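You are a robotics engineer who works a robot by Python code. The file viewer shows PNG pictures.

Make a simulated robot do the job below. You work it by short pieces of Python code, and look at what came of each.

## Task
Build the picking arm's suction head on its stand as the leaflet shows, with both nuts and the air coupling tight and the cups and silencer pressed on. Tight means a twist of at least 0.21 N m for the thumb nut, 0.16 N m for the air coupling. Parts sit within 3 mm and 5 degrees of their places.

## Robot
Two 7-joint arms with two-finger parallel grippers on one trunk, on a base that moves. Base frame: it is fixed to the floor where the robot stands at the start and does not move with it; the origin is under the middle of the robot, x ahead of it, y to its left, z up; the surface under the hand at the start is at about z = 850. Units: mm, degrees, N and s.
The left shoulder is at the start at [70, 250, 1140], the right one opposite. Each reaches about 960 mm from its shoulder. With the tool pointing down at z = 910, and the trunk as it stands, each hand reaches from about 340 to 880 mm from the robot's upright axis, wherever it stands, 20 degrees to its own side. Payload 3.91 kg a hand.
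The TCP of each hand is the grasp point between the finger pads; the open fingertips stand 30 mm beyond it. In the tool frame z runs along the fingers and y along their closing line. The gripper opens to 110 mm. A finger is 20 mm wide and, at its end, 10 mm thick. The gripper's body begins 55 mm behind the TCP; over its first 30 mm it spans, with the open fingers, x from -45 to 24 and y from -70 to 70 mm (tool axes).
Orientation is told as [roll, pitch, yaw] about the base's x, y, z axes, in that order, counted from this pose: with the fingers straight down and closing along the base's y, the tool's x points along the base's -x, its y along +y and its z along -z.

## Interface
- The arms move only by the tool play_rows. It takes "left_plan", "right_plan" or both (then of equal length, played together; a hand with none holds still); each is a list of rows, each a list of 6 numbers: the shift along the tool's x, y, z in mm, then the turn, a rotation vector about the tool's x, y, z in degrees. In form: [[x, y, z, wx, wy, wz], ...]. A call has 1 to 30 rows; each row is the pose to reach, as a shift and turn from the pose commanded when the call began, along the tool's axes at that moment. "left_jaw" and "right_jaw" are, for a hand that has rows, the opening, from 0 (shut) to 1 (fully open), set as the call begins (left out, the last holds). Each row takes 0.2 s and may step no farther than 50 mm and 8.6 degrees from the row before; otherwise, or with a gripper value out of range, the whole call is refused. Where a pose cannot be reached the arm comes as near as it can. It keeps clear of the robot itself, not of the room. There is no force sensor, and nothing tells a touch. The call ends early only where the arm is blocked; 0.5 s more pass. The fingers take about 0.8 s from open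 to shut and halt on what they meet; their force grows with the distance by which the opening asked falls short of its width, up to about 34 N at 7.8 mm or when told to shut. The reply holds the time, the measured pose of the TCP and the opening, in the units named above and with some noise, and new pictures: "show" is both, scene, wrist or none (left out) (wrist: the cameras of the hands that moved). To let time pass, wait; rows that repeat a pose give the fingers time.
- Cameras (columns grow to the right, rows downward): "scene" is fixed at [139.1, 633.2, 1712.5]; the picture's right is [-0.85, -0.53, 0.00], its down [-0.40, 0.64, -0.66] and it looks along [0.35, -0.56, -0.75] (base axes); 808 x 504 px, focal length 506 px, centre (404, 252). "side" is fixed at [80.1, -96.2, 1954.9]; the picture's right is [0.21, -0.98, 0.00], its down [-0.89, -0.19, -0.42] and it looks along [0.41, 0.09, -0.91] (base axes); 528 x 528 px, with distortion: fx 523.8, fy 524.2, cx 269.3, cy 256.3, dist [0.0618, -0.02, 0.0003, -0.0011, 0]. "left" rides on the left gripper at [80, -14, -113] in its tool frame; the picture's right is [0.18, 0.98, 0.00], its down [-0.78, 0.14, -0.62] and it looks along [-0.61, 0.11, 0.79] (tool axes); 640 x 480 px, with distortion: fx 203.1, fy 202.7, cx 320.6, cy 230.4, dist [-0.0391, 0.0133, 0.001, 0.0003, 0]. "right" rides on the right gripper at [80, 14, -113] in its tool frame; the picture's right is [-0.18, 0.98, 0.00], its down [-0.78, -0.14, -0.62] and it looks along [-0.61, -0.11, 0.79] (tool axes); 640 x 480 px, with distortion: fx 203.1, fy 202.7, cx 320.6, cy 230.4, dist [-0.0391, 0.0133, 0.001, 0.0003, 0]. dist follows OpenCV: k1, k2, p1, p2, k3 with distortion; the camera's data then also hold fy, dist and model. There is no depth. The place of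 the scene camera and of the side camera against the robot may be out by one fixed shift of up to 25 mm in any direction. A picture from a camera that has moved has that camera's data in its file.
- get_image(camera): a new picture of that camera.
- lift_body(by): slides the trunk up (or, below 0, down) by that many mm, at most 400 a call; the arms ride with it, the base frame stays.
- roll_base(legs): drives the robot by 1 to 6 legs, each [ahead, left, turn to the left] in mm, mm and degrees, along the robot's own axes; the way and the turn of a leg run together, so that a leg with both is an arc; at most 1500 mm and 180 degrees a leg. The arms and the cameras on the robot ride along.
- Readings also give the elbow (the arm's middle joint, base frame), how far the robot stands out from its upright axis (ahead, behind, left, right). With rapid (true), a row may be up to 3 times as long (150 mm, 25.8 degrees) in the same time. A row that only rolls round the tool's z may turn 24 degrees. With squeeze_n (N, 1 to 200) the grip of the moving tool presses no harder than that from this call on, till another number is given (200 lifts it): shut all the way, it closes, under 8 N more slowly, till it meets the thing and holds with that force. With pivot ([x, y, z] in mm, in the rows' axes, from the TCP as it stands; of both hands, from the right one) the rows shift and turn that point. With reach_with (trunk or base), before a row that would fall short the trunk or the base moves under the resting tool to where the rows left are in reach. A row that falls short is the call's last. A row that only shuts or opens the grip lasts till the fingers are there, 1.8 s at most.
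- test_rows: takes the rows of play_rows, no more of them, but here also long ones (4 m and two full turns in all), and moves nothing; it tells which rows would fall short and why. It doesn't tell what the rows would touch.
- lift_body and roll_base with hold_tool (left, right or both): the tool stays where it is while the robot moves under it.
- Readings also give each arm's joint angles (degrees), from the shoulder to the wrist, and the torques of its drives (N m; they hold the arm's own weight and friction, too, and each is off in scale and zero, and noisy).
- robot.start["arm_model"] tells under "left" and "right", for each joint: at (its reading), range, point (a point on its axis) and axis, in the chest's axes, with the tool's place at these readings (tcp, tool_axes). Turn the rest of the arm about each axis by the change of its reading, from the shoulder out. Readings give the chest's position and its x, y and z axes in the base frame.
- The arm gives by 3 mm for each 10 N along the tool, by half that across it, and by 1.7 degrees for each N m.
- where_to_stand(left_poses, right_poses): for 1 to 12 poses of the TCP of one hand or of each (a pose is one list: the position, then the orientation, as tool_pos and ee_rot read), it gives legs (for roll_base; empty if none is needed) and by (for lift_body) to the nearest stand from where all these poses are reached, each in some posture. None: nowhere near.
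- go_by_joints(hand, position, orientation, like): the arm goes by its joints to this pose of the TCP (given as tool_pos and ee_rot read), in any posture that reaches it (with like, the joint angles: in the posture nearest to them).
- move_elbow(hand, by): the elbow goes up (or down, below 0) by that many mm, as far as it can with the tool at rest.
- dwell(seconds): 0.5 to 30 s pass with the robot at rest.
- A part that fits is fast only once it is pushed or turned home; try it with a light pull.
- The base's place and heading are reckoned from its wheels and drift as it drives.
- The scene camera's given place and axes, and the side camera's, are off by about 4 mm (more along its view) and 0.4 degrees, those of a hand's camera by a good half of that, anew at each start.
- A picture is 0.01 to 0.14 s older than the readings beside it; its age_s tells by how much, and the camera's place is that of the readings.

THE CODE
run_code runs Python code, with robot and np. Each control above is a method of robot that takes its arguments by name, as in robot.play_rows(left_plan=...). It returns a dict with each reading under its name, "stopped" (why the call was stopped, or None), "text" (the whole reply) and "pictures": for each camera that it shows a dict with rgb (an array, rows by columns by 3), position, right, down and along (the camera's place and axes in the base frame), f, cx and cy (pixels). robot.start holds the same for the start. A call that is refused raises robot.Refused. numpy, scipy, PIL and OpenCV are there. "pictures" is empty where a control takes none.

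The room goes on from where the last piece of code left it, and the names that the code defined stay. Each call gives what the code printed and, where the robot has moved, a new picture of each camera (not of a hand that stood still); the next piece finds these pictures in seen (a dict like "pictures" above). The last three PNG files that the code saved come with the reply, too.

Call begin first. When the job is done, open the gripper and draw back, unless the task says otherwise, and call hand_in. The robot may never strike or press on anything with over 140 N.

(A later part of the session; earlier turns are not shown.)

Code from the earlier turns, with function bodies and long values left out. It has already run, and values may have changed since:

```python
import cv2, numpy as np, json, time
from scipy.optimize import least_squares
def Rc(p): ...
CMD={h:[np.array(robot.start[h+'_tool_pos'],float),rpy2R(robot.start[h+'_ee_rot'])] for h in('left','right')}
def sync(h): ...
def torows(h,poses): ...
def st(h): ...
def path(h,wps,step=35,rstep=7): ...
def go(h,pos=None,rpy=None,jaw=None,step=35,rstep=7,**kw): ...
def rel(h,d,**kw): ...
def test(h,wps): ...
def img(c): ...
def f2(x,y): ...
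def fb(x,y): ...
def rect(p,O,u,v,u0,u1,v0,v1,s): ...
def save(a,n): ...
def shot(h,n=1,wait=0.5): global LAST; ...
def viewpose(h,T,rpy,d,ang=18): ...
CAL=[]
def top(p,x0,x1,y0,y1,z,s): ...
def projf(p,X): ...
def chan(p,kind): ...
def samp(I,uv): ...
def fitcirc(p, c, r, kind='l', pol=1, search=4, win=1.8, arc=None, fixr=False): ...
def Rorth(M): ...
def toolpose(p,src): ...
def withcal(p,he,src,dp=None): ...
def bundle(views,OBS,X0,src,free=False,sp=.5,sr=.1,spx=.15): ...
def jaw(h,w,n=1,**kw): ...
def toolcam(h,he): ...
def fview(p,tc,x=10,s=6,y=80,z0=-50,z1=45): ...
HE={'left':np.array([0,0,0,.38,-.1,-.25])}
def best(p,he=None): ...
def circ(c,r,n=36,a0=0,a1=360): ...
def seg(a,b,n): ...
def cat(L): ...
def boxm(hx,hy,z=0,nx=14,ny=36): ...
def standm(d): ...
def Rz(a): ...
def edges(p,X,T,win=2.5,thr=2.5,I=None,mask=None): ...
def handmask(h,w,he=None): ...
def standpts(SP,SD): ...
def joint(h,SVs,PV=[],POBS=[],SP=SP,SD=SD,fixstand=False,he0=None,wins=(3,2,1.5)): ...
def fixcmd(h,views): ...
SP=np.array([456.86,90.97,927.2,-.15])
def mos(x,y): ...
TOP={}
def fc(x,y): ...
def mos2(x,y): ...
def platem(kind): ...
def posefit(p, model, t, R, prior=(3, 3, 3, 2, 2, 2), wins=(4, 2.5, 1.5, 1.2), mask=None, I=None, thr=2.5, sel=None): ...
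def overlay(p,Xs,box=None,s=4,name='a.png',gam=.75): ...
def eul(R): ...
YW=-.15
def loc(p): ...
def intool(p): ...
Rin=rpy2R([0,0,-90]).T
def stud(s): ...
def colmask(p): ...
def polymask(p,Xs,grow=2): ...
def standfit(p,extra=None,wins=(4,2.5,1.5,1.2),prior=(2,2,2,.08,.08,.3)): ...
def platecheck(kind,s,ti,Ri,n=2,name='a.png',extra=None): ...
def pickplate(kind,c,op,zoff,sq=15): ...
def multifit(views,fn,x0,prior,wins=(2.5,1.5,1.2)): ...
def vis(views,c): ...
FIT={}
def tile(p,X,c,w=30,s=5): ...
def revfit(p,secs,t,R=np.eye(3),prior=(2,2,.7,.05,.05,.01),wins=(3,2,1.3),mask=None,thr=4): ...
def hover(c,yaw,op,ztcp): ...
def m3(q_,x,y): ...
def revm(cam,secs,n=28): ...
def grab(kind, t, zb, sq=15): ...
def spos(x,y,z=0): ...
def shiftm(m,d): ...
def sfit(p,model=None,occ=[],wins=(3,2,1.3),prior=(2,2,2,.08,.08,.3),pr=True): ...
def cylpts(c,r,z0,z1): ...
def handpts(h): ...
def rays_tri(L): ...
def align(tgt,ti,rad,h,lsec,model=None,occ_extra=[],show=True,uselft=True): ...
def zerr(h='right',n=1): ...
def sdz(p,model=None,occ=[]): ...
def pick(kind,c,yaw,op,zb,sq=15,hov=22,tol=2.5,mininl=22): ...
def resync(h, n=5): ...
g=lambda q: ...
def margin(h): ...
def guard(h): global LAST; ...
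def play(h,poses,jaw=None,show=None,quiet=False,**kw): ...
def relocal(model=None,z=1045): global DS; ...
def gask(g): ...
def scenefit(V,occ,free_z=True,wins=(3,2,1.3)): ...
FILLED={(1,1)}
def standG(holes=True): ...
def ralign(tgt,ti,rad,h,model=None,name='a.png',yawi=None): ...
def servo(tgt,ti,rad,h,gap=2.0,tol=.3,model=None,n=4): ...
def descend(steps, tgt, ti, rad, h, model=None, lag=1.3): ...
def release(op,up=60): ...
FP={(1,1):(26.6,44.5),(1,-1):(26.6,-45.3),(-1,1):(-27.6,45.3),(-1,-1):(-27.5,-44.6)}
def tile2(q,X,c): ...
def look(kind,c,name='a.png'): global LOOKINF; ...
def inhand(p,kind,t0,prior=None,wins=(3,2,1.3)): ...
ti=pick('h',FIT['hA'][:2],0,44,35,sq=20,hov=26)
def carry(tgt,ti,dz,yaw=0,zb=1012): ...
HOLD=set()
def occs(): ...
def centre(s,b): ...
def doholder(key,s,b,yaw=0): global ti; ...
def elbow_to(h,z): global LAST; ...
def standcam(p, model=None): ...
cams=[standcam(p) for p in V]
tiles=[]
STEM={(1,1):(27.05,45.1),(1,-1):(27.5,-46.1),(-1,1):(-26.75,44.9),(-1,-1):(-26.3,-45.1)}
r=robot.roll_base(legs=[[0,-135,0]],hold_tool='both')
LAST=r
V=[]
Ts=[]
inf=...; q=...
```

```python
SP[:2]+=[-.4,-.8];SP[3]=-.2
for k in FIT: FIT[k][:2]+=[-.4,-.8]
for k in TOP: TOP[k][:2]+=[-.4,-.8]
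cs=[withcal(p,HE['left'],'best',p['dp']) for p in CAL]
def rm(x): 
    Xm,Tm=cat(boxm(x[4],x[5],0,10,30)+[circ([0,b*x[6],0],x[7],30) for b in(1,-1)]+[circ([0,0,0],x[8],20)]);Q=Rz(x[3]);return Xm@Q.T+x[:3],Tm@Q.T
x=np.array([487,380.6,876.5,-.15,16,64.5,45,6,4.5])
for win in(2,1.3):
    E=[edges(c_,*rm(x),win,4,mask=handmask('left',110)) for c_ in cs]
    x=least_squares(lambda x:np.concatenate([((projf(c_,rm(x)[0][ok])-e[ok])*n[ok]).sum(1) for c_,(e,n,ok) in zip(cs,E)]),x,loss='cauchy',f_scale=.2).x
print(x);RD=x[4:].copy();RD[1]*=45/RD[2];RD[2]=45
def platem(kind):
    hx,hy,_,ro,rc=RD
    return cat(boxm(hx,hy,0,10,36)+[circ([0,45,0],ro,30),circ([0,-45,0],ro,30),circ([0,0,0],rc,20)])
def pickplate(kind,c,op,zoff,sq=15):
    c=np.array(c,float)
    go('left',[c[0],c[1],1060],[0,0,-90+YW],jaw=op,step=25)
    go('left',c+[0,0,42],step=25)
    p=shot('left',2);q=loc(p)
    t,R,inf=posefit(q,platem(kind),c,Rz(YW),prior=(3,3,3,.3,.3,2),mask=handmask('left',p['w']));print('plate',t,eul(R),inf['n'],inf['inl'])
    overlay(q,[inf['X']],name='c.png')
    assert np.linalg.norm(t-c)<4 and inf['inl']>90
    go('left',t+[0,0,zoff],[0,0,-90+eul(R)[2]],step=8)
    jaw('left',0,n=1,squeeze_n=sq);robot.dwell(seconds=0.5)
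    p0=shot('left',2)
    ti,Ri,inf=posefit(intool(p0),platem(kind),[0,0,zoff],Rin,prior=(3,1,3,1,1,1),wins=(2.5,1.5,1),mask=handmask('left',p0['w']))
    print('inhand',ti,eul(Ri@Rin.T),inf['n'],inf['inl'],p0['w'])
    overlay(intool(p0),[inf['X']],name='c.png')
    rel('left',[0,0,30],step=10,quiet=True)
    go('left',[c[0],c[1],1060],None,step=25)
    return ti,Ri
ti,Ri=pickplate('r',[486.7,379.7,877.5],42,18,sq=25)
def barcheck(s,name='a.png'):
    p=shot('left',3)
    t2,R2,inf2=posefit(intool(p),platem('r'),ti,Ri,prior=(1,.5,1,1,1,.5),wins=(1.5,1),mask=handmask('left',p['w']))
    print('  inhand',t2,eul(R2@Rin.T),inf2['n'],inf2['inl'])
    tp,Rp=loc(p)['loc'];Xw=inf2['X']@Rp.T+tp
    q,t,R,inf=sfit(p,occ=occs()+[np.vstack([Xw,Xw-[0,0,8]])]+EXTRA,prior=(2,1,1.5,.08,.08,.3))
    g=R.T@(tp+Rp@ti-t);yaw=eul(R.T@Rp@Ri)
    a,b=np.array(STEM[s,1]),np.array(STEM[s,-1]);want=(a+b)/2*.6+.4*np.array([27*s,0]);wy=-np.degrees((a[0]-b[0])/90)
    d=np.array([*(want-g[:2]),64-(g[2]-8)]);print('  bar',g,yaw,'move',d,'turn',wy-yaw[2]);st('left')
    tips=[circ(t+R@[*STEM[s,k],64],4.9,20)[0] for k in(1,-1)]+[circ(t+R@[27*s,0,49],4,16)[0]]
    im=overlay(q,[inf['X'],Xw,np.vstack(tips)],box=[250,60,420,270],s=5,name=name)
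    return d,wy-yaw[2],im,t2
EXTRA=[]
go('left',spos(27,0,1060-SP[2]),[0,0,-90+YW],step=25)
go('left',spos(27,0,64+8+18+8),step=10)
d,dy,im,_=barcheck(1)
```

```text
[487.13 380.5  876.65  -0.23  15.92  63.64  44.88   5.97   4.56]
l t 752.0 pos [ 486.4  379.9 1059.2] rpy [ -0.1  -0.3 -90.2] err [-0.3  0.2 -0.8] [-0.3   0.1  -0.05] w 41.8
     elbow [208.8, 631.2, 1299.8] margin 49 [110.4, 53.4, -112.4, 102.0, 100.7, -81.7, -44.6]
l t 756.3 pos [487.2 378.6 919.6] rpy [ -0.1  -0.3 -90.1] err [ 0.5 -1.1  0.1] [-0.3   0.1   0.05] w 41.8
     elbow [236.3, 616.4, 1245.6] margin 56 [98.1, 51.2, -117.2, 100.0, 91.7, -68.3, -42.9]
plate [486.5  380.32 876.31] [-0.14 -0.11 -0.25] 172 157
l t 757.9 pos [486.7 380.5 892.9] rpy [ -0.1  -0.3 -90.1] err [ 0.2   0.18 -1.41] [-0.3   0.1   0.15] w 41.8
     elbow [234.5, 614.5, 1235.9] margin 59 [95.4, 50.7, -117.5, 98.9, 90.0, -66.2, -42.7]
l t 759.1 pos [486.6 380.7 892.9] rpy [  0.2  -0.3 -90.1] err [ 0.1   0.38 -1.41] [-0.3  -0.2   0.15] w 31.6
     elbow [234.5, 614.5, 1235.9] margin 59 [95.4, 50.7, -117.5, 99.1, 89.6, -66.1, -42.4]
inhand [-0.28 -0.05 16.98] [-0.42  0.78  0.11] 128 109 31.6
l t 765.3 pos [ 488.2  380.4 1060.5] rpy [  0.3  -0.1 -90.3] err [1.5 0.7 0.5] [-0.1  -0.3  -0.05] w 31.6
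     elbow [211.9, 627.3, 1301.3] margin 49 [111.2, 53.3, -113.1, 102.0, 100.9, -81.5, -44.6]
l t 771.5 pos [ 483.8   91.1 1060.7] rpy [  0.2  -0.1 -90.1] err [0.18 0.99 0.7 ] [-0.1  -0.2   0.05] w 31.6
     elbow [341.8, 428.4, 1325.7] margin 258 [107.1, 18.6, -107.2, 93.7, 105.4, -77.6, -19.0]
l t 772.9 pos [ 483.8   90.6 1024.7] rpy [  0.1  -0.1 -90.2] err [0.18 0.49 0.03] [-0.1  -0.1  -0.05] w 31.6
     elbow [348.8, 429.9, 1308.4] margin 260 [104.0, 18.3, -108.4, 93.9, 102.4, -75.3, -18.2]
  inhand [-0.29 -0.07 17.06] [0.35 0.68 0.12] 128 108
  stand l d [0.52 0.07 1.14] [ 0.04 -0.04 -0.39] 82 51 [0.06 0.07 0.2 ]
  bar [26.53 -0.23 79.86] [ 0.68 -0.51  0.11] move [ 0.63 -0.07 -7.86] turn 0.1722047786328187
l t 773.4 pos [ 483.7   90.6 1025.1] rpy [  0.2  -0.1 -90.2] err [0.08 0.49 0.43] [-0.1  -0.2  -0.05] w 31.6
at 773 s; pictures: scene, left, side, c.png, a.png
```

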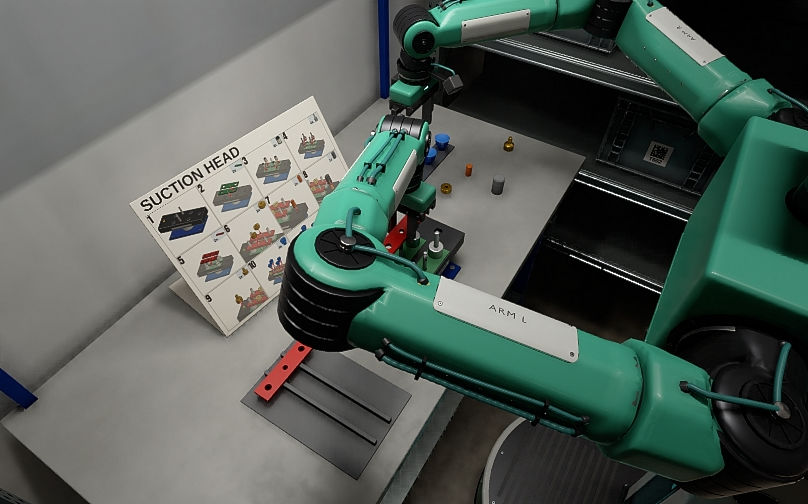

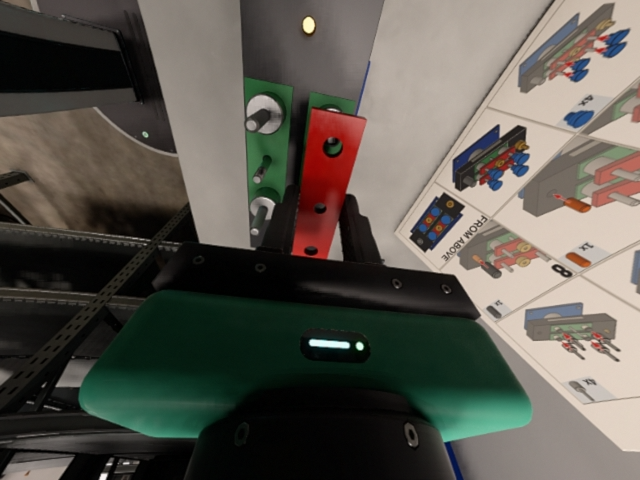

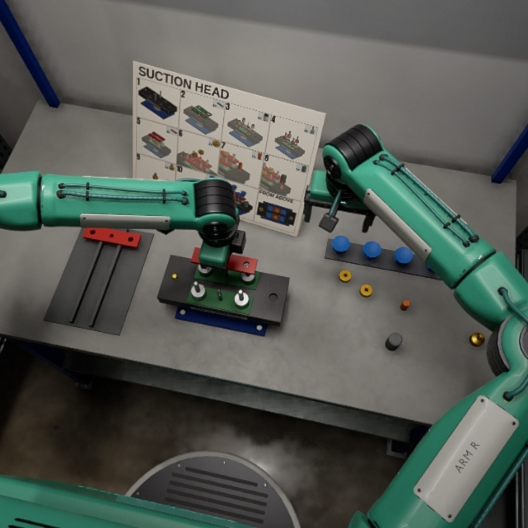

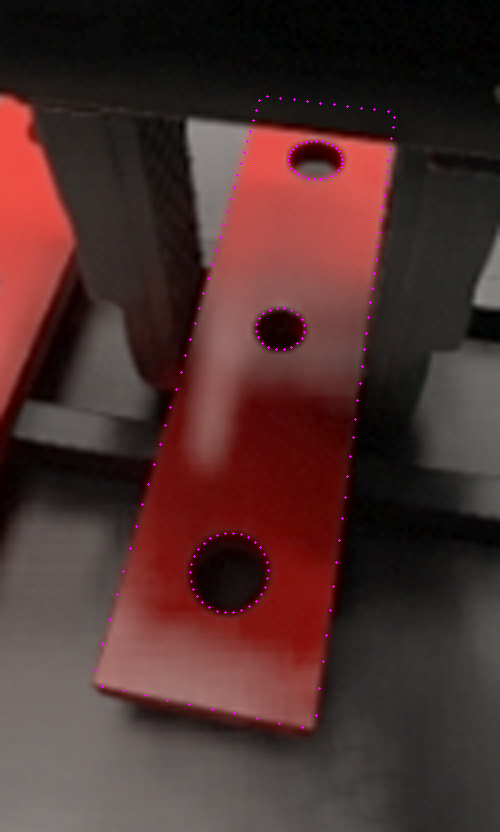

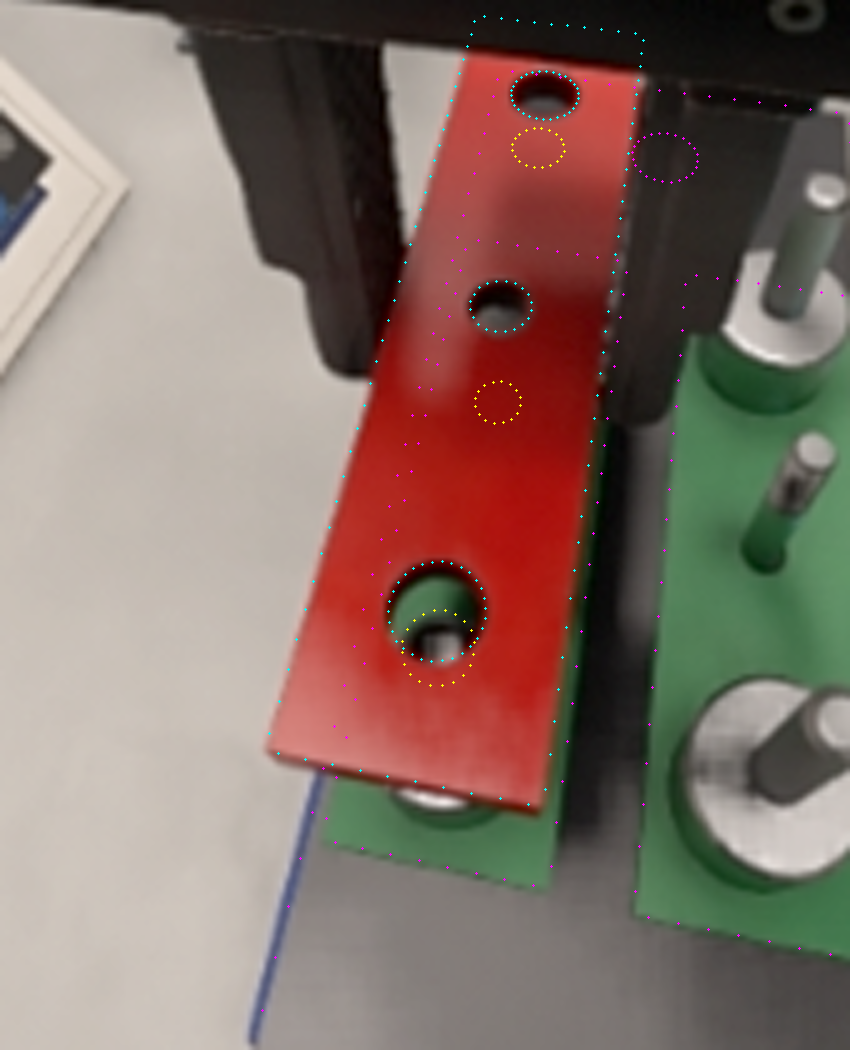

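```python
def barmove(d,dy,dz,step=2):
    p_,R_=CMD['left'];go('left',p_+[d[0],d[1],dz],Rz(dy)@R_,step=step,quiet=True)
barmove(d*.7,dy,-6)
d,dy,im1,_=barcheck(1,None)
barmove(d*.7,0,0)
barmove([0,0],0,-6,step=1.5)
d,dy,im2,t2=barcheck(1,None)
save(np.hstack([im1,im2]),'a.png')
```

```text
inhand [-0.25 -0.09 17.04] [0.19 0.73 0.13] 128 102
  stand l d [-0.3   0.47  0.98] [ 0.02 -0.05 -0.42] 86 61 [0.05 0.07 0.19]
  bar [27.8  -0.69 74.02] [ 0.67 -0.5   0.14] move [-0.63  0.39 -2.02] turn 0.14242203431503575
l t 775.2 pos [ 483.8   89.5 1019.5] rpy [  0.2  -0.1 -90.2] err [-0.27 -0.56  0.83] [-0.1  -0.2  -0.22] w 31.6
  inhand [-0.21 -0.09 16.91] [0.53 0.85 0.12] 127 102
  stand l d [-0.33 -0.16  1.12] [ 0.   -0.03 -0.33] 85 54 [0.06 0.06 0.21]
  bar [27.36  0.15 67.89] [ 0.67 -0.53  0.11] move [-0.2  -0.45  4.11] turn 0.17367957428036657
l t 777.3 pos [ 483.6   89.2 1013.5] rpy [  0.2  -0.2 -90.2] err [-0.02 -1.14  0.83] [-0.2  -0.2  -0.22] w 31.6
at 777 s; pictures: scene, left, side, a.png
```

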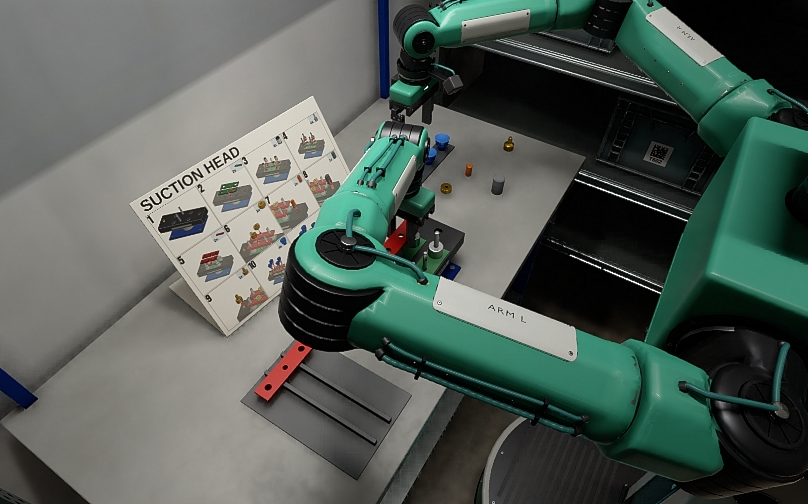

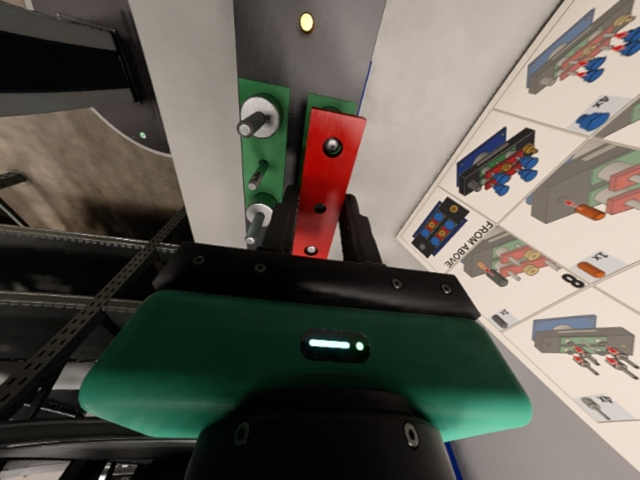

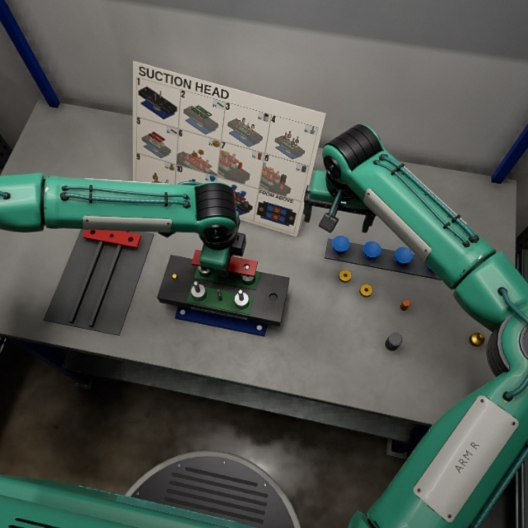

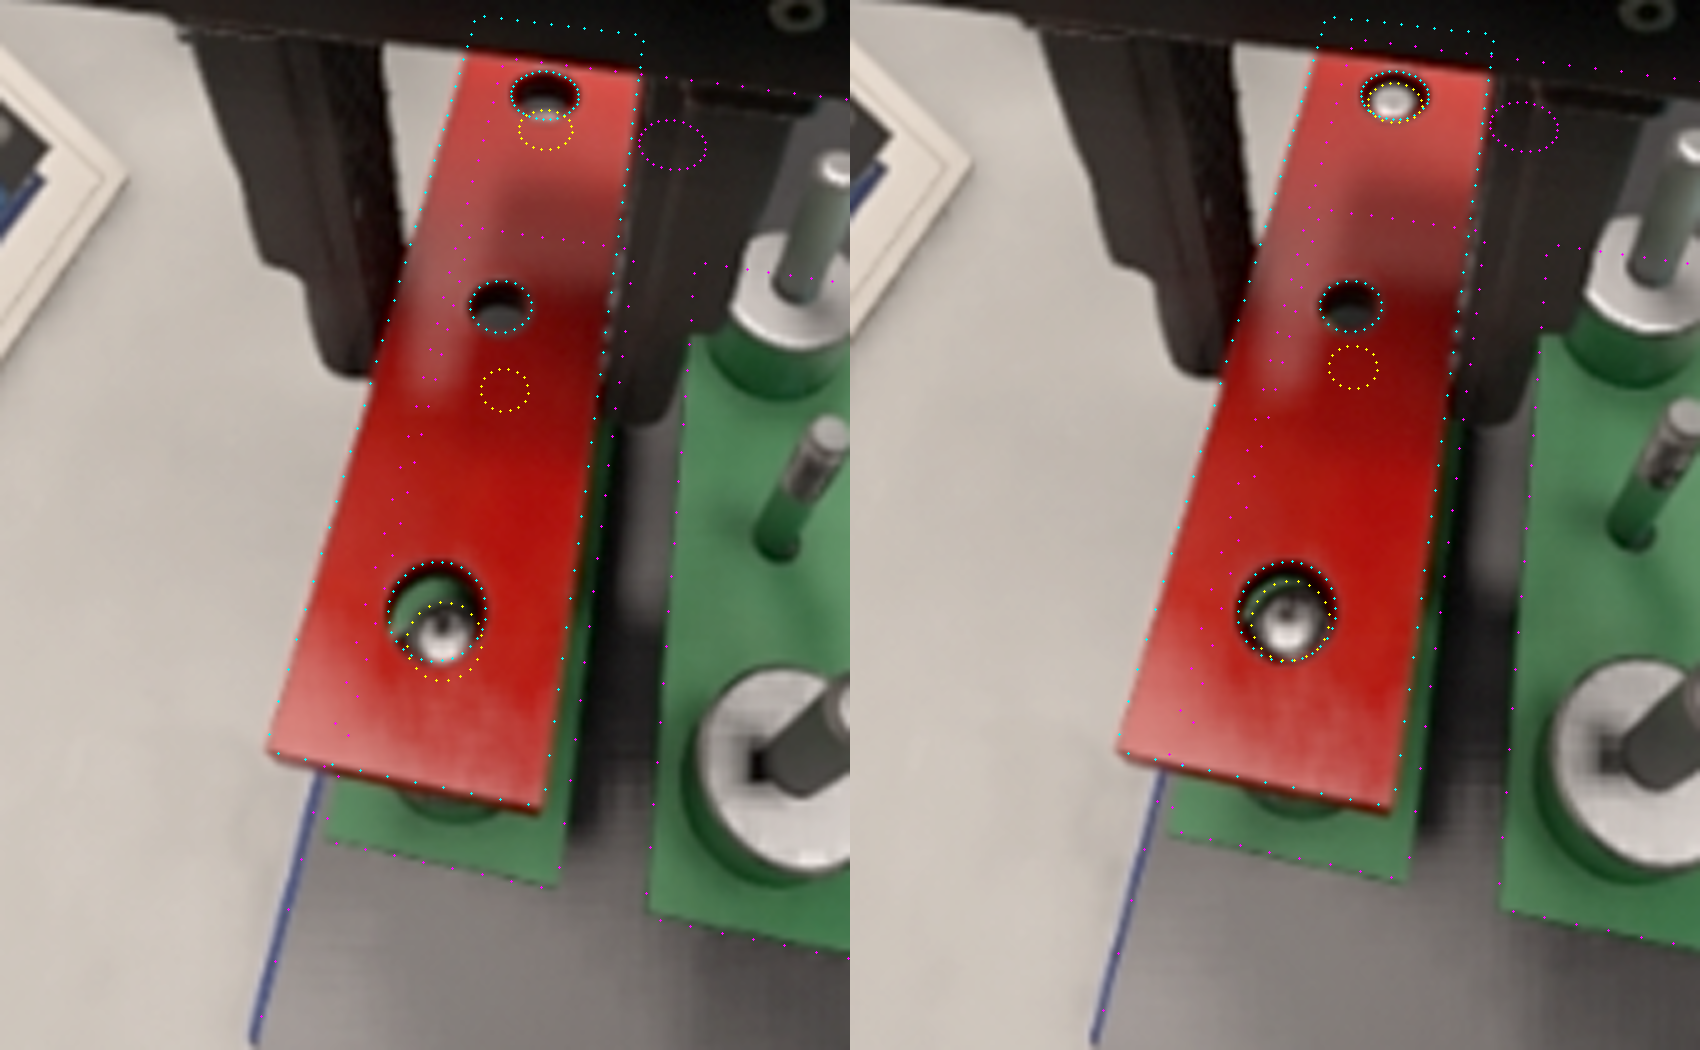

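```python
def bardown(s,steps):
    d,dy,im,t2=barcheck(s,None);z0=d[2];c0=CMD['left'][0][2];ims=[]
    for dz in steps:
        barmove([0,0],0,-dz,step=1.5 if dz<8 else 3)
        d,dy,im,t2=barcheck(s,None);lag=(c0-CMD['left'][0][2])-(d[2]-z0)+(ti[2]-t2[2])
        print('   >> bottom',round(64-d[2],1),'lag',round(lag,2),LAST['left_joint torques']);ims.append(im)
        if lag>1.6: break
    return d,ims
barmove([-.2,-.2],0,-8.5)
d,dy,im1,t2=barcheck(1,None)
barmove([(d[0]-.15)*.7,(d[1]+.2)*.7],0,0)
d,ims=bardown(1,[5,6,11,2,1.5,1])
save(np.hstack([ims[0],ims[-1]]),'a.png')
```

```text
inhand [-0.22 -0.13 16.98] [0.19 0.58 0.14] 126 105
  stand l d [-0.18 -0.6   1.32] [ 0.01 -0.03 -0.39] 81 52 [0.06 0.06 0.2 ]
  bar [26.99  0.43 59.19] [ 0.7  -0.49  0.18] move [ 0.17 -0.73 12.81] turn 0.10149480672330974
l t 779.1 pos [ 483.    89.8 1004.4] rpy [  0.2  -0.2 -90.2] err [-0.42 -0.34  0.23] [-0.2  -0.2  -0.22] w 31.6
  inhand [-0.24 -0.12 17.02] [0.16 0.49 0.13] 126 102
  stand l d [-0.19 -0.    1.25] [ 0.   -0.03 -0.36] 81 53 [0.06 0.07 0.19]
  bar [27.03 -0.56 59.26] [ 0.7  -0.5   0.16] move [ 0.14  0.26 12.74] turn 0.13057409835823483
l t 779.9 pos [ 483.    89.9 1004.5] rpy [  0.2  -0.2 -90.2] err [-0.44  0.13  0.33] [-0.2  -0.2  -0.22] w 31.6
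  inhand [-0.23 -0.16 17.04] [-0.43  0.68  0.1 ] 126 94
  stand l d [-0.63  0.12  1.46] [ 0.02 -0.06 -0.47] 75 50 [0.06 0.06 0.2 ]
  bar [27.5  -0.62 54.04] [ 0.69 -0.49  0.21] move [-0.33  0.32 17.96] turn 0.07608106292873937
l t 781.5 pos [484.6  90.1 999.1] rpy [  0.2  -0.2 -90.2] err [ 1.16  0.33 -0.07] [-0.2  -0.2  -0.22] w 31.6
   >> bottom 46.0 lag -0.28 [29.25, -0.01, 10.12, -1.07, -0.33, 0.17, 0.14]
  inhand [-0.24 -0.16 17.06] [-0.27  0.5   0.14] 122 94
  stand l d [-0.34 -0.24  1.36] [ 0.01 -0.04 -0.41] 79 54 [0.06 0.06 0.17]
  bar [27.18 -0.3  48.14] [ 0.72 -0.5   0.16] move [-0.01 -0.   23.86] turn 0.12524996608789074
l t 783.1 pos [483.6  89.1 993. ] rpy [  0.2  -0.1 -90.2] err [ 0.16 -0.67 -0.17] [-0.1  -0.2  -0.22] w 31.6
   >> bottom 40.1 lag -0.19 [29.13, -0.16, 9.79, -0.76, -0.29, 0.12, 0.07]
  inhand [-0.25 -0.13 17.21] [-0.32  0.47  0.15] 123 87
  stand l d [-0.19  0.02  1.64] [ 0.01 -0.05 -0.4 ] 72 52 [0.05 0.06 0.16]
  bar [27.03 -0.57 36.86] [ 0.71 -0.49  0.16] move [ 0.14  0.27 35.14] turn 0.12417329555801934
l t 784.8 pos [485.5  90.2 981.5] rpy [  0.2  -0.1 -90.2] err [ 2.06  0.43 -0.67] [-0.1  -0.2  -0.22] w 31.6
   >> bottom 28.9 lag -0.63 [28.57, -0.16, 10.22, -1.07, -0.4, 0.18, 0.13]
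  inhand [-0.22 -0.13 17.03] [0.11 0.63 0.14] 121 90
  stand l d [0.06 0.1  1.11] [-0.01 -0.05 -0.37] 73 50 [0.06 0.06 0.16]
  bar [26.77 -0.67 35.39] [ 0.73 -0.47  0.13] move [ 0.39  0.37 36.61] turn 0.1552209299195562
l t 786.1 pos [483.5  88.8 978.9] rpy [  0.2  -0.1 -90.2] err [ 0.06 -0.97 -1.27] [-0.1  -0.2  -0.22] w 31.6
   >> bottom 27.4 lag 0.07 [28.08, -0.61, 9.6, -1.07, -0.24, 0.38, 0.23]
  inhand [-0.27 -0.11 17.26] [-0.06  0.26  0.15] 120 84
  stand l d [-0.05  0.07  0.81] [ 0.02 -0.06 -0.36] 70 48 [0.06 0.07 0.16]
  bar [26.91 -0.65 34.19] [ 0.61 -0.52  0.17] move [ 0.26  0.35 37.81] turn 0.1153064440698236
l t 787.0 pos [484.5  90.3 979.5] rpy [  0.3  -0.2 -90.1] err [1.06 0.53 0.83] [-0.2  -0.3  -0.12] w 31.6
   >> bottom 26.2 lag 0.14 [27.5, -0.95, 9.58, -0.44, -0.14, 0.21, 0.21]
  inhand [-0.23 -0.13 17.07] [0.01 0.45 0.15] 120 84
  stand l d [ 0.02  0.08 -0.09] [ 0.01 -0.06 -0.38] 72 49 [0.06 0.06 0.16]
  bar [26.84 -0.68 34.09] [ 0.56 -0.51  0.19] move [ 0.33  0.38 37.91] turn 0.09733021082419818
l t 787.8 pos [484.4  90.3 979.4] rpy [  0.3  -0.3 -90.1] err [0.96 0.53 1.73] [-0.3  -0.3  -0.12] w 31.6
   >> bottom 26.1 lag 1.24 [26.66, -1.0, 8.89, -0.68, -0.1, 0.26, 0.09]
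at 788 s; pictures: scene, left, side, a.png
```

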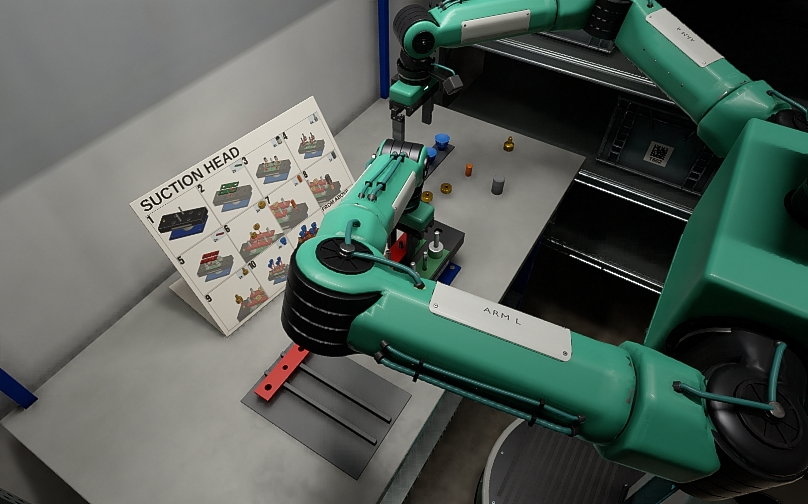

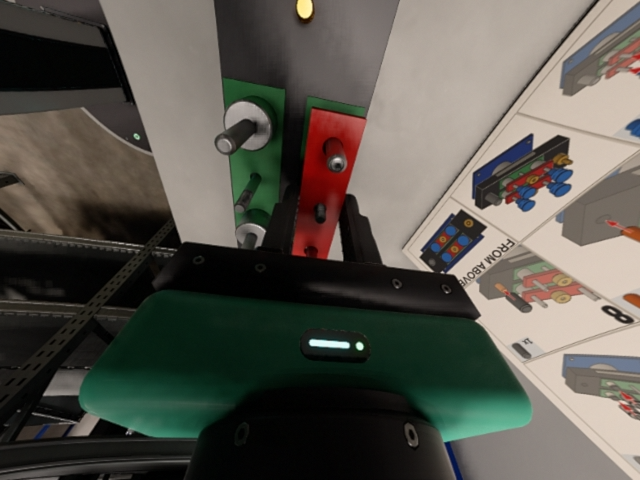

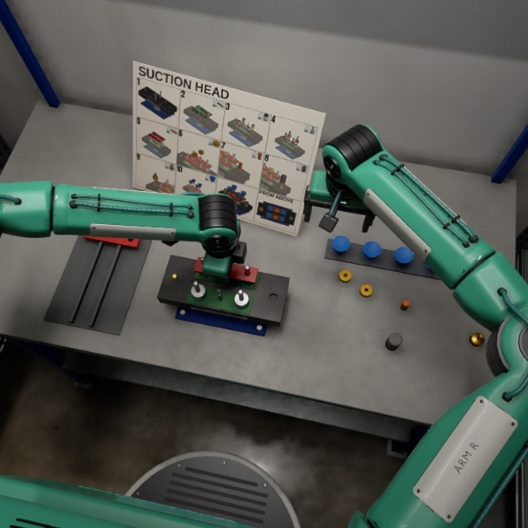

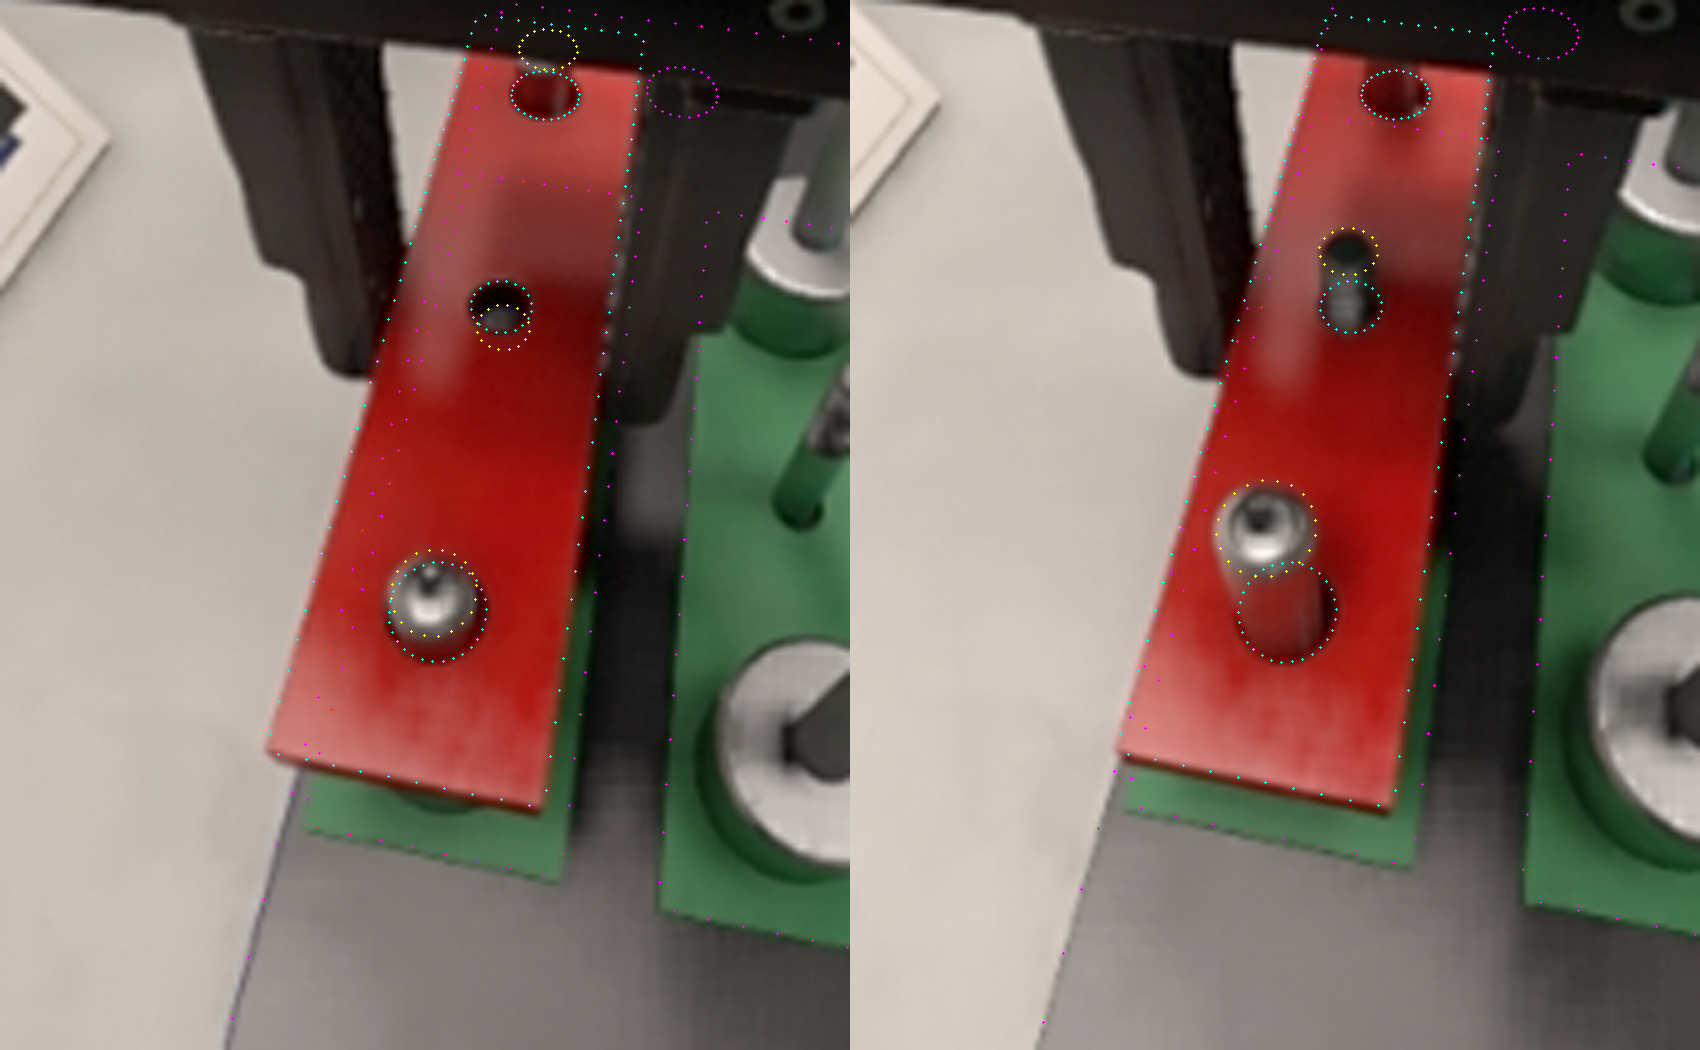

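```python
rel('left',[0,0,.8],quiet=True);jaw('left',39,quiet=True);robot.dwell(seconds=.5)
rel('left',[0,0,30],step=8,quiet=True);go('left',[*CMD['left'][0][:2],1060],step=20,quiet=True)
def barpts(s): return np.array([spos(27*s+a,b,z) for a in(-16,16) for b in(-64,64) for z in(26,34)])
EXTRA=[barpts(1)]
ti,Ri=pickplate('r',[546.3,380.1,876.5],42,18,sq=25)
go('left',spos(-26.7,0,1060-SP[2]),[0,0,-90+YW+.2],step=25)
go('left',spos(-26.7,0,64+8+18+6),step=10)
d,dy,im,_=barcheck(-1,None)
barmove(d*.7,dy,d[2]+2)
d,dy,im1,_=barcheck(-1,None)
assert np.hypot(d[0],d[1])<1.2
barmove(d*.7,0,0)
d,ims=bardown(-1,[6])
save(np.hstack([im1,ims[0]]),'a.png')
```

```text
l t 795.7 pos [ 547.5  381.  1059.8] rpy [  0.   -0.4 -90.3] err [ 1.2  0.9 -0.2] [-0.4   0.   -0.15] w 41.6
     elbow [246.8, 599.8, 1296.4] margin 78 [107.9, 47.1, -111.4, 89.6, 102.3, -81.7, -50.7]
l t 798.1 pos [546.8 379.  917.4] rpy [  0.   -0.3 -90.1] err [ 0.5 -1.1 -1.1] [-0.3   0.    0.05] w 41.6
     elbow [265.0, 587.0, 1239.5] margin 86 [94.8, 45.3, -114.4, 87.3, 94.7, -68.9, -49.5]
plate [546.39 380.78 877.6 ] [ 0.09 -0.08 -0.25] 172 166
l t 799.5 pos [547.1 379.7 894.2] rpy [  0.   -0.3 -90.1] err [ 0.71 -1.08 -1.4 ] [-0.3   0.    0.15] w 41.6
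     elbow [270.5, 587.6, 1227.4] margin 89 [92.5, 44.7, -114.4, 86.1, 93.5, -67.2, -49.7]
l t 800.8 pos [546.8 380.5 894.5] rpy [ -0.1  -0.3 -90.2] err [ 0.41 -0.28 -1.1 ] [-0.3   0.1   0.05] w 31.8
     elbow [269.9, 586.6, 1224.7] margin 89 [92.5, 44.8, -114.3, 86.1, 93.6, -67.3, -49.9]
inhand [-0.37 -0.07 17.54] [-0.49  0.69  0.12] 128 110 31.8
l t 805.3 pos [ 547.6  379.5 1057.9] rpy [ -0.1  -0.3 -90.2] err [ 1.3 -0.6 -2.1] [-0.3   0.1   0.05] w 31.8
     elbow [248.0, 597.1, 1296.3] margin 78 [106.8, 47.2, -110.0, 89.4, 101.7, -82.4, -50.7]
l t 810.6 pos [ 431.3   90.8 1059.8] rpy [ -0.1  -0.3 -90.1] err [ 1.38  0.5  -0.2 ] [-0.3   0.1  -0.15] w 31.8
     elbow [335.7, 446.1, 1330.7] margin 246 [107.9, 20.8, -106.0, 103.4, 104.3, -77.0, -11.5]
l t 812.4 pos [ 430.    90.7 1023.4] rpy [ -0.1  -0.3 -90.1] err [0.08 0.4  0.73] [-0.3   0.1  -0.15] w 31.8
     elbow [341.2, 440.8, 1306.9] margin 247 [104.7, 20.6, -107.7, 103.7, 100.7, -74.6, -10.5]
  inhand [-0.33 -0.06 17.45] [-0.34  0.77  0.15] 128 111
  stand l d [-0.3  -0.57  0.97] [-0.01 -0.02 -0.39] 62 46 [0.07 0.05 0.18]
  bar [-26.46   0.03  77.5 ] [ 0.48 -0.39  0.19] move [-0.25 -0.09 -5.5 ] turn 0.10039915160666421
l t 812.9 pos [ 430.    90.7 1023.4] rpy [ -0.1  -0.3 -90.1] err [0.08 0.4  0.73] [-0.3   0.1  -0.15] w 31.8
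  inhand [-0.32 -0.07 17.49] [-0.87  0.8   0.11] 126 105
  stand l d [ 0.   -0.33  1.25] [ 0.03 -0.03 -0.44] 61 46 [0.07 0.04 0.15]
  bar [-26.93  -0.25  73.72] [ 0.43 -0.4   0.27] move [ 0.22  0.19 -1.72] turn 0.01865068750393767
l t 814.1 pos [ 429.5   90.2 1019.3] rpy [ -0.1  -0.3 -90.1] err [-0.25 -0.04  0.13] [-0.3   0.1  -0.25] w 31.8
  inhand [-0.33 -0.05 17.51] [-0.71  0.85  0.12] 125 112
  stand l d [ 0.11 -0.23  1.16] [ 0.03 -0.02 -0.44] 61 47 [0.07 0.04 0.16]
  bar [-26.89  -0.21  73.81] [ 0.42 -0.41  0.27] move [ 0.18  0.15 -1.81] turn 0.021219472080379775
l t 814.9 pos [ 429.5   90.2 1019.3] rpy [ -0.1  -0.3 -90.1] err [-0.4  -0.17  0.13] [-0.3   0.1  -0.25] w 31.8
  inhand [-0.3  -0.04 17.55] [-0.32  0.85  0.06] 126 111
  stand l d [0.29 0.07 1.57] [ 0.   -0.01 -0.15] 61 47 [0.07 0.05 0.22]
  bar [-27.1   -0.41  67.39] [ 0.47 -0.41 -0.04] move [0.38 0.35 4.61] turn 0.3302709278958561
l t 816.4 pos [ 430.5   91.2 1014.3] rpy [ -0.1  -0.3 -90.1] err [0.6  0.83 1.13] [-0.3   0.1  -0.25] w 31.8
   >> bottom 59.4 lag -0.43 [27.01, -0.5, 10.06, -1.53, -0.33, 0.18, 0.13]
at 816 s; pictures: scene, left, side, c.png, a.png
```

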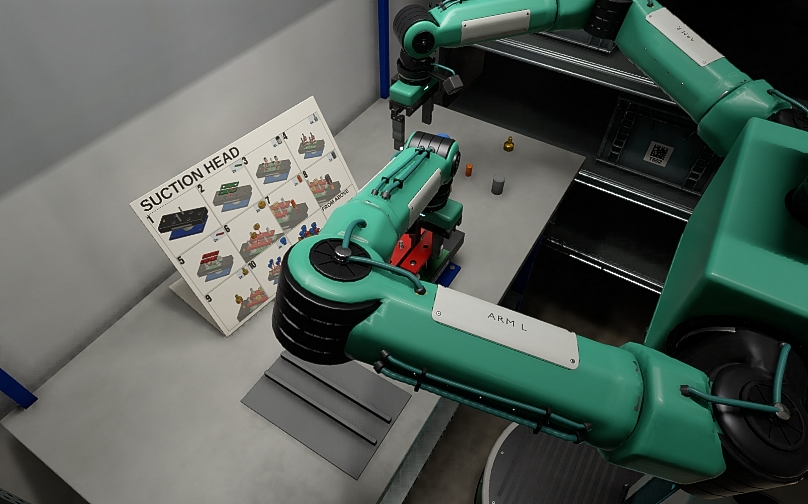

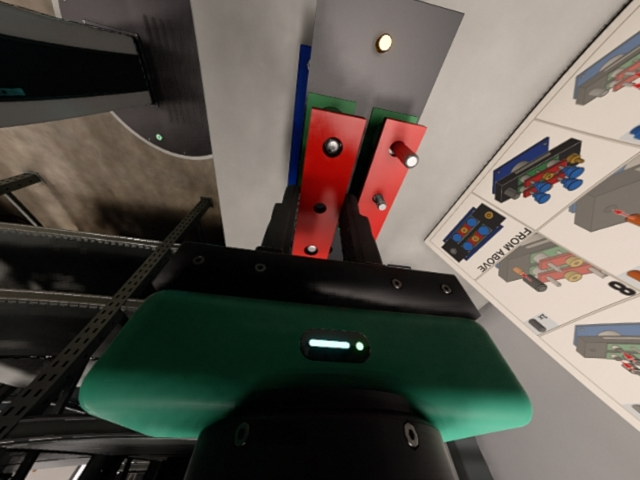

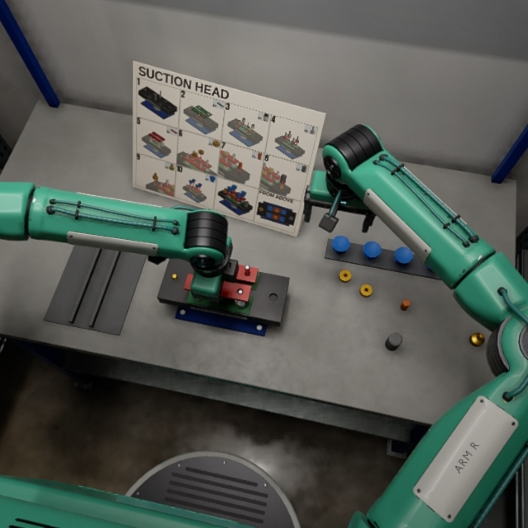

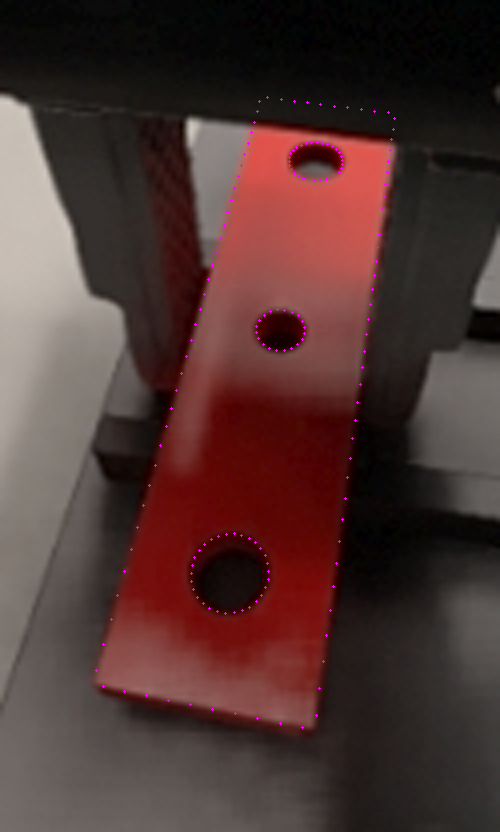

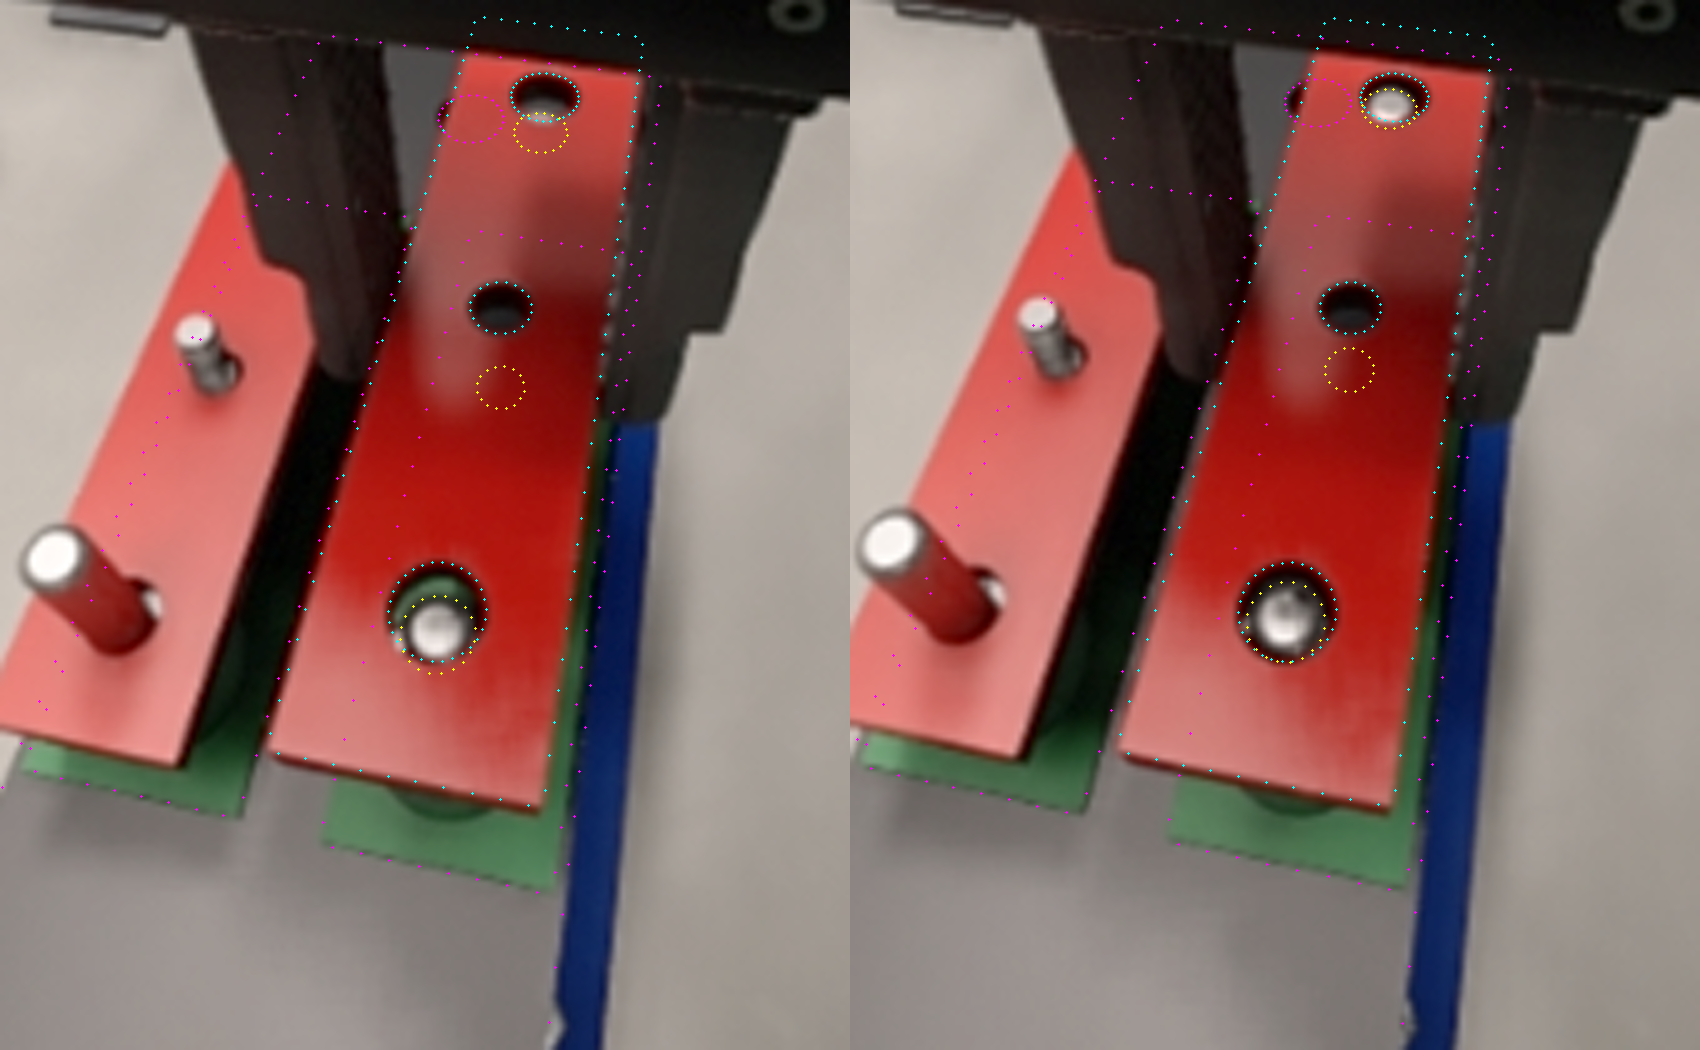

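```python
barmove([0,.2],0,-8)
d,dy,im1,t2=barcheck(-1,None)
barmove([(d[0]-.25)*.7,(d[1])*.7],0,0)
d,ims=bardown(-1,[5,6,11,2,1.5,1])
save(np.hstack([ims[0],ims[-1]]),'a.png')
```

```text
inhand [-0.4  -0.06 17.78] [-0.62  0.3   0.08] 123 89
  stand l d [-0.68 -0.25  0.73] [ 0.02 -0.04 -0.47] 70 48 [0.06 0.05 0.19]
  bar [-26.1   -0.    60.24] [ 0.49 -0.38  0.26] move [-0.62 -0.06 11.76] turn 0.03055206272160682
l t 818.1 pos [ 430.9   90.7 1005.7] rpy [ -0.1  -0.3 -90.1] err [1.   0.13 0.53] [-0.3   0.1  -0.25] w 31.8
  inhand [-0.4  -0.09 17.69] [-0.76  0.36  0.04] 124 94
  stand l d [-0.9   0.05  1.36] [ 0.03 -0.04 -0.39] 71 47 [0.06 0.07 0.2 ]
  bar [-26.48  -0.3   59.62] [ 0.48 -0.38  0.18] move [-0.23  0.24 12.38] turn 0.1069744423784669
l t 819.0 pos [ 430.4   90.4 1005.5] rpy [ -0.1  -0.3 -90.1] err [ 1.11 -0.13  0.33] [-0.3   0.1  -0.25] w 31.8
  inhand [-0.45 -0.08 17.9 ] [-0.75  0.14  0.04] 124 101
  stand l d [ 0.04 -0.13  1.5 ] [ 0.01 -0.04 -0.45] 72 52 [0.06 0.05 0.18]
  bar [-27.43  -0.19  54.47] [ 0.47 -0.38  0.29] move [ 0.71  0.13 17.53] turn -0.001977818930563202
l t 820.6 pos [429.2  90.8 999.3] rpy [ -0.1  -0.3 -90.1] err [-0.09  0.27 -0.87] [-0.3   0.1  -0.25] w 31.8
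   >> bottom 46.5 lag -0.5 [26.55, -0.94, 9.51, -0.37, -0.26, 0.19, 0.18]
  inhand [-0.46 -0.06 17.97] [-0.55  0.03  0.09] 124 99
  stand l d [ 0.11 -0.16  1.35] [-0.   -0.04 -0.41] 68 45 [0.06 0.05 0.2 ]
  bar [-27.51  -0.15  48.63] [ 0.46 -0.36  0.24] move [ 0.79  0.09 23.37] turn 0.04781991536074337
l t 822.3 pos [429.3  90.7 993.6] rpy [ -0.1  -0.3 -90.1] err [ 0.01  0.17 -0.57] [-0.3   0.1  -0.25] w 31.8
   >> bottom 40.6 lag -0.42 [27.39, -0.04, 9.42, -0.71, -0.33, 0.18, 0.15]
  inhand [-0.42 -0.09 17.82] [-0.57  0.15  0.1 ] 120 94
  stand l d [-0.23 -0.27  0.8 ] [ 0.03 -0.04 -0.51] 60 42 [0.07 0.05 0.19]
  bar [-27.17  -0.07  38.17] [ 0.43 -0.39  0.32] move [ 0.45  0.01 33.83] turn -0.03465524190659225
l t 823.9 pos [429.6  92.2 982.6] rpy [ -0.1  -0.3 -90.1] err [ 0.31  1.67 -0.57] [-0.3   0.1  -0.25] w 31.8
   >> bottom 30.2 lag 0.27 [26.79, -0.15, 9.91, -1.51, -0.3, 0.17, 0.16]
  inhand [-0.44 -0.09 17.89] [-0.71  0.1   0.1 ] 123 93
  stand l d [-0.08 -0.06  0.76] [ 0.03 -0.04 -0.33] 58 36 [0.08 0.07 0.19]
  bar [-27.31  -0.2   36.22] [ 0.44 -0.41  0.15] move [ 0.6   0.14 35.78] turn 0.13655210810995883
l t 825.1 pos [430.1  91.1 981.6] rpy [ -0.1  -0.3 -90.1] err [0.81 0.57 0.43] [-0.3   0.1  -0.25] w 31.8
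   >> bottom 28.2 lag 0.25 [27.19, 0.07, 9.55, -0.19, -0.35, 0.25, 0.23]
  inhand [-0.39 -0.1  17.67] [-0.22  0.3   0.06] 122 87
  stand l d [-0.01  0.04  0.99] [ 0.03 -0.04 -0.48] 59 38 [0.08 0.05 0.19]
  bar [-27.4   -0.37  34.49] [ 0.41 -0.36  0.29] move [ 0.68  0.31 37.51] turn 0.0005326011192272606
l t 826.1 pos [429.   90.4 980.1] rpy [ -0.1  -0.3 -90.1] err [-0.29 -0.13  0.43] [-0.3   0.1  -0.25] w 31.8
   >> bottom 26.5 lag 0.24 [26.95, 0.22, 9.18, -1.02, -0.34, 0.13, 0.2]
  inhand [-0.41 -0.09 17.74] [-0.31  0.22  0.09] 117 87
  stand l d [-0.05  0.08  0.25] [ 0.02 -0.03 -0.24] 61 40 [0.07 0.06 0.19]
  bar [-27.36  -0.3   34.22] [ 0.42 -0.38  0.05] move [ 0.64  0.24 37.78] turn 0.23733966563454714
l t 827.1 pos [429.4  90.6 980. ] rpy [ -0.1  -0.3 -90.1] err [0.11 0.07 1.33] [-0.3   0.1  -0.25] w 31.8
   >> bottom 26.2 lag 0.9 [25.86, 0.46, 8.42, -1.12, -0.46, 0.07, 0.16]
at 827 s; pictures: scene, left, side, a.png
```

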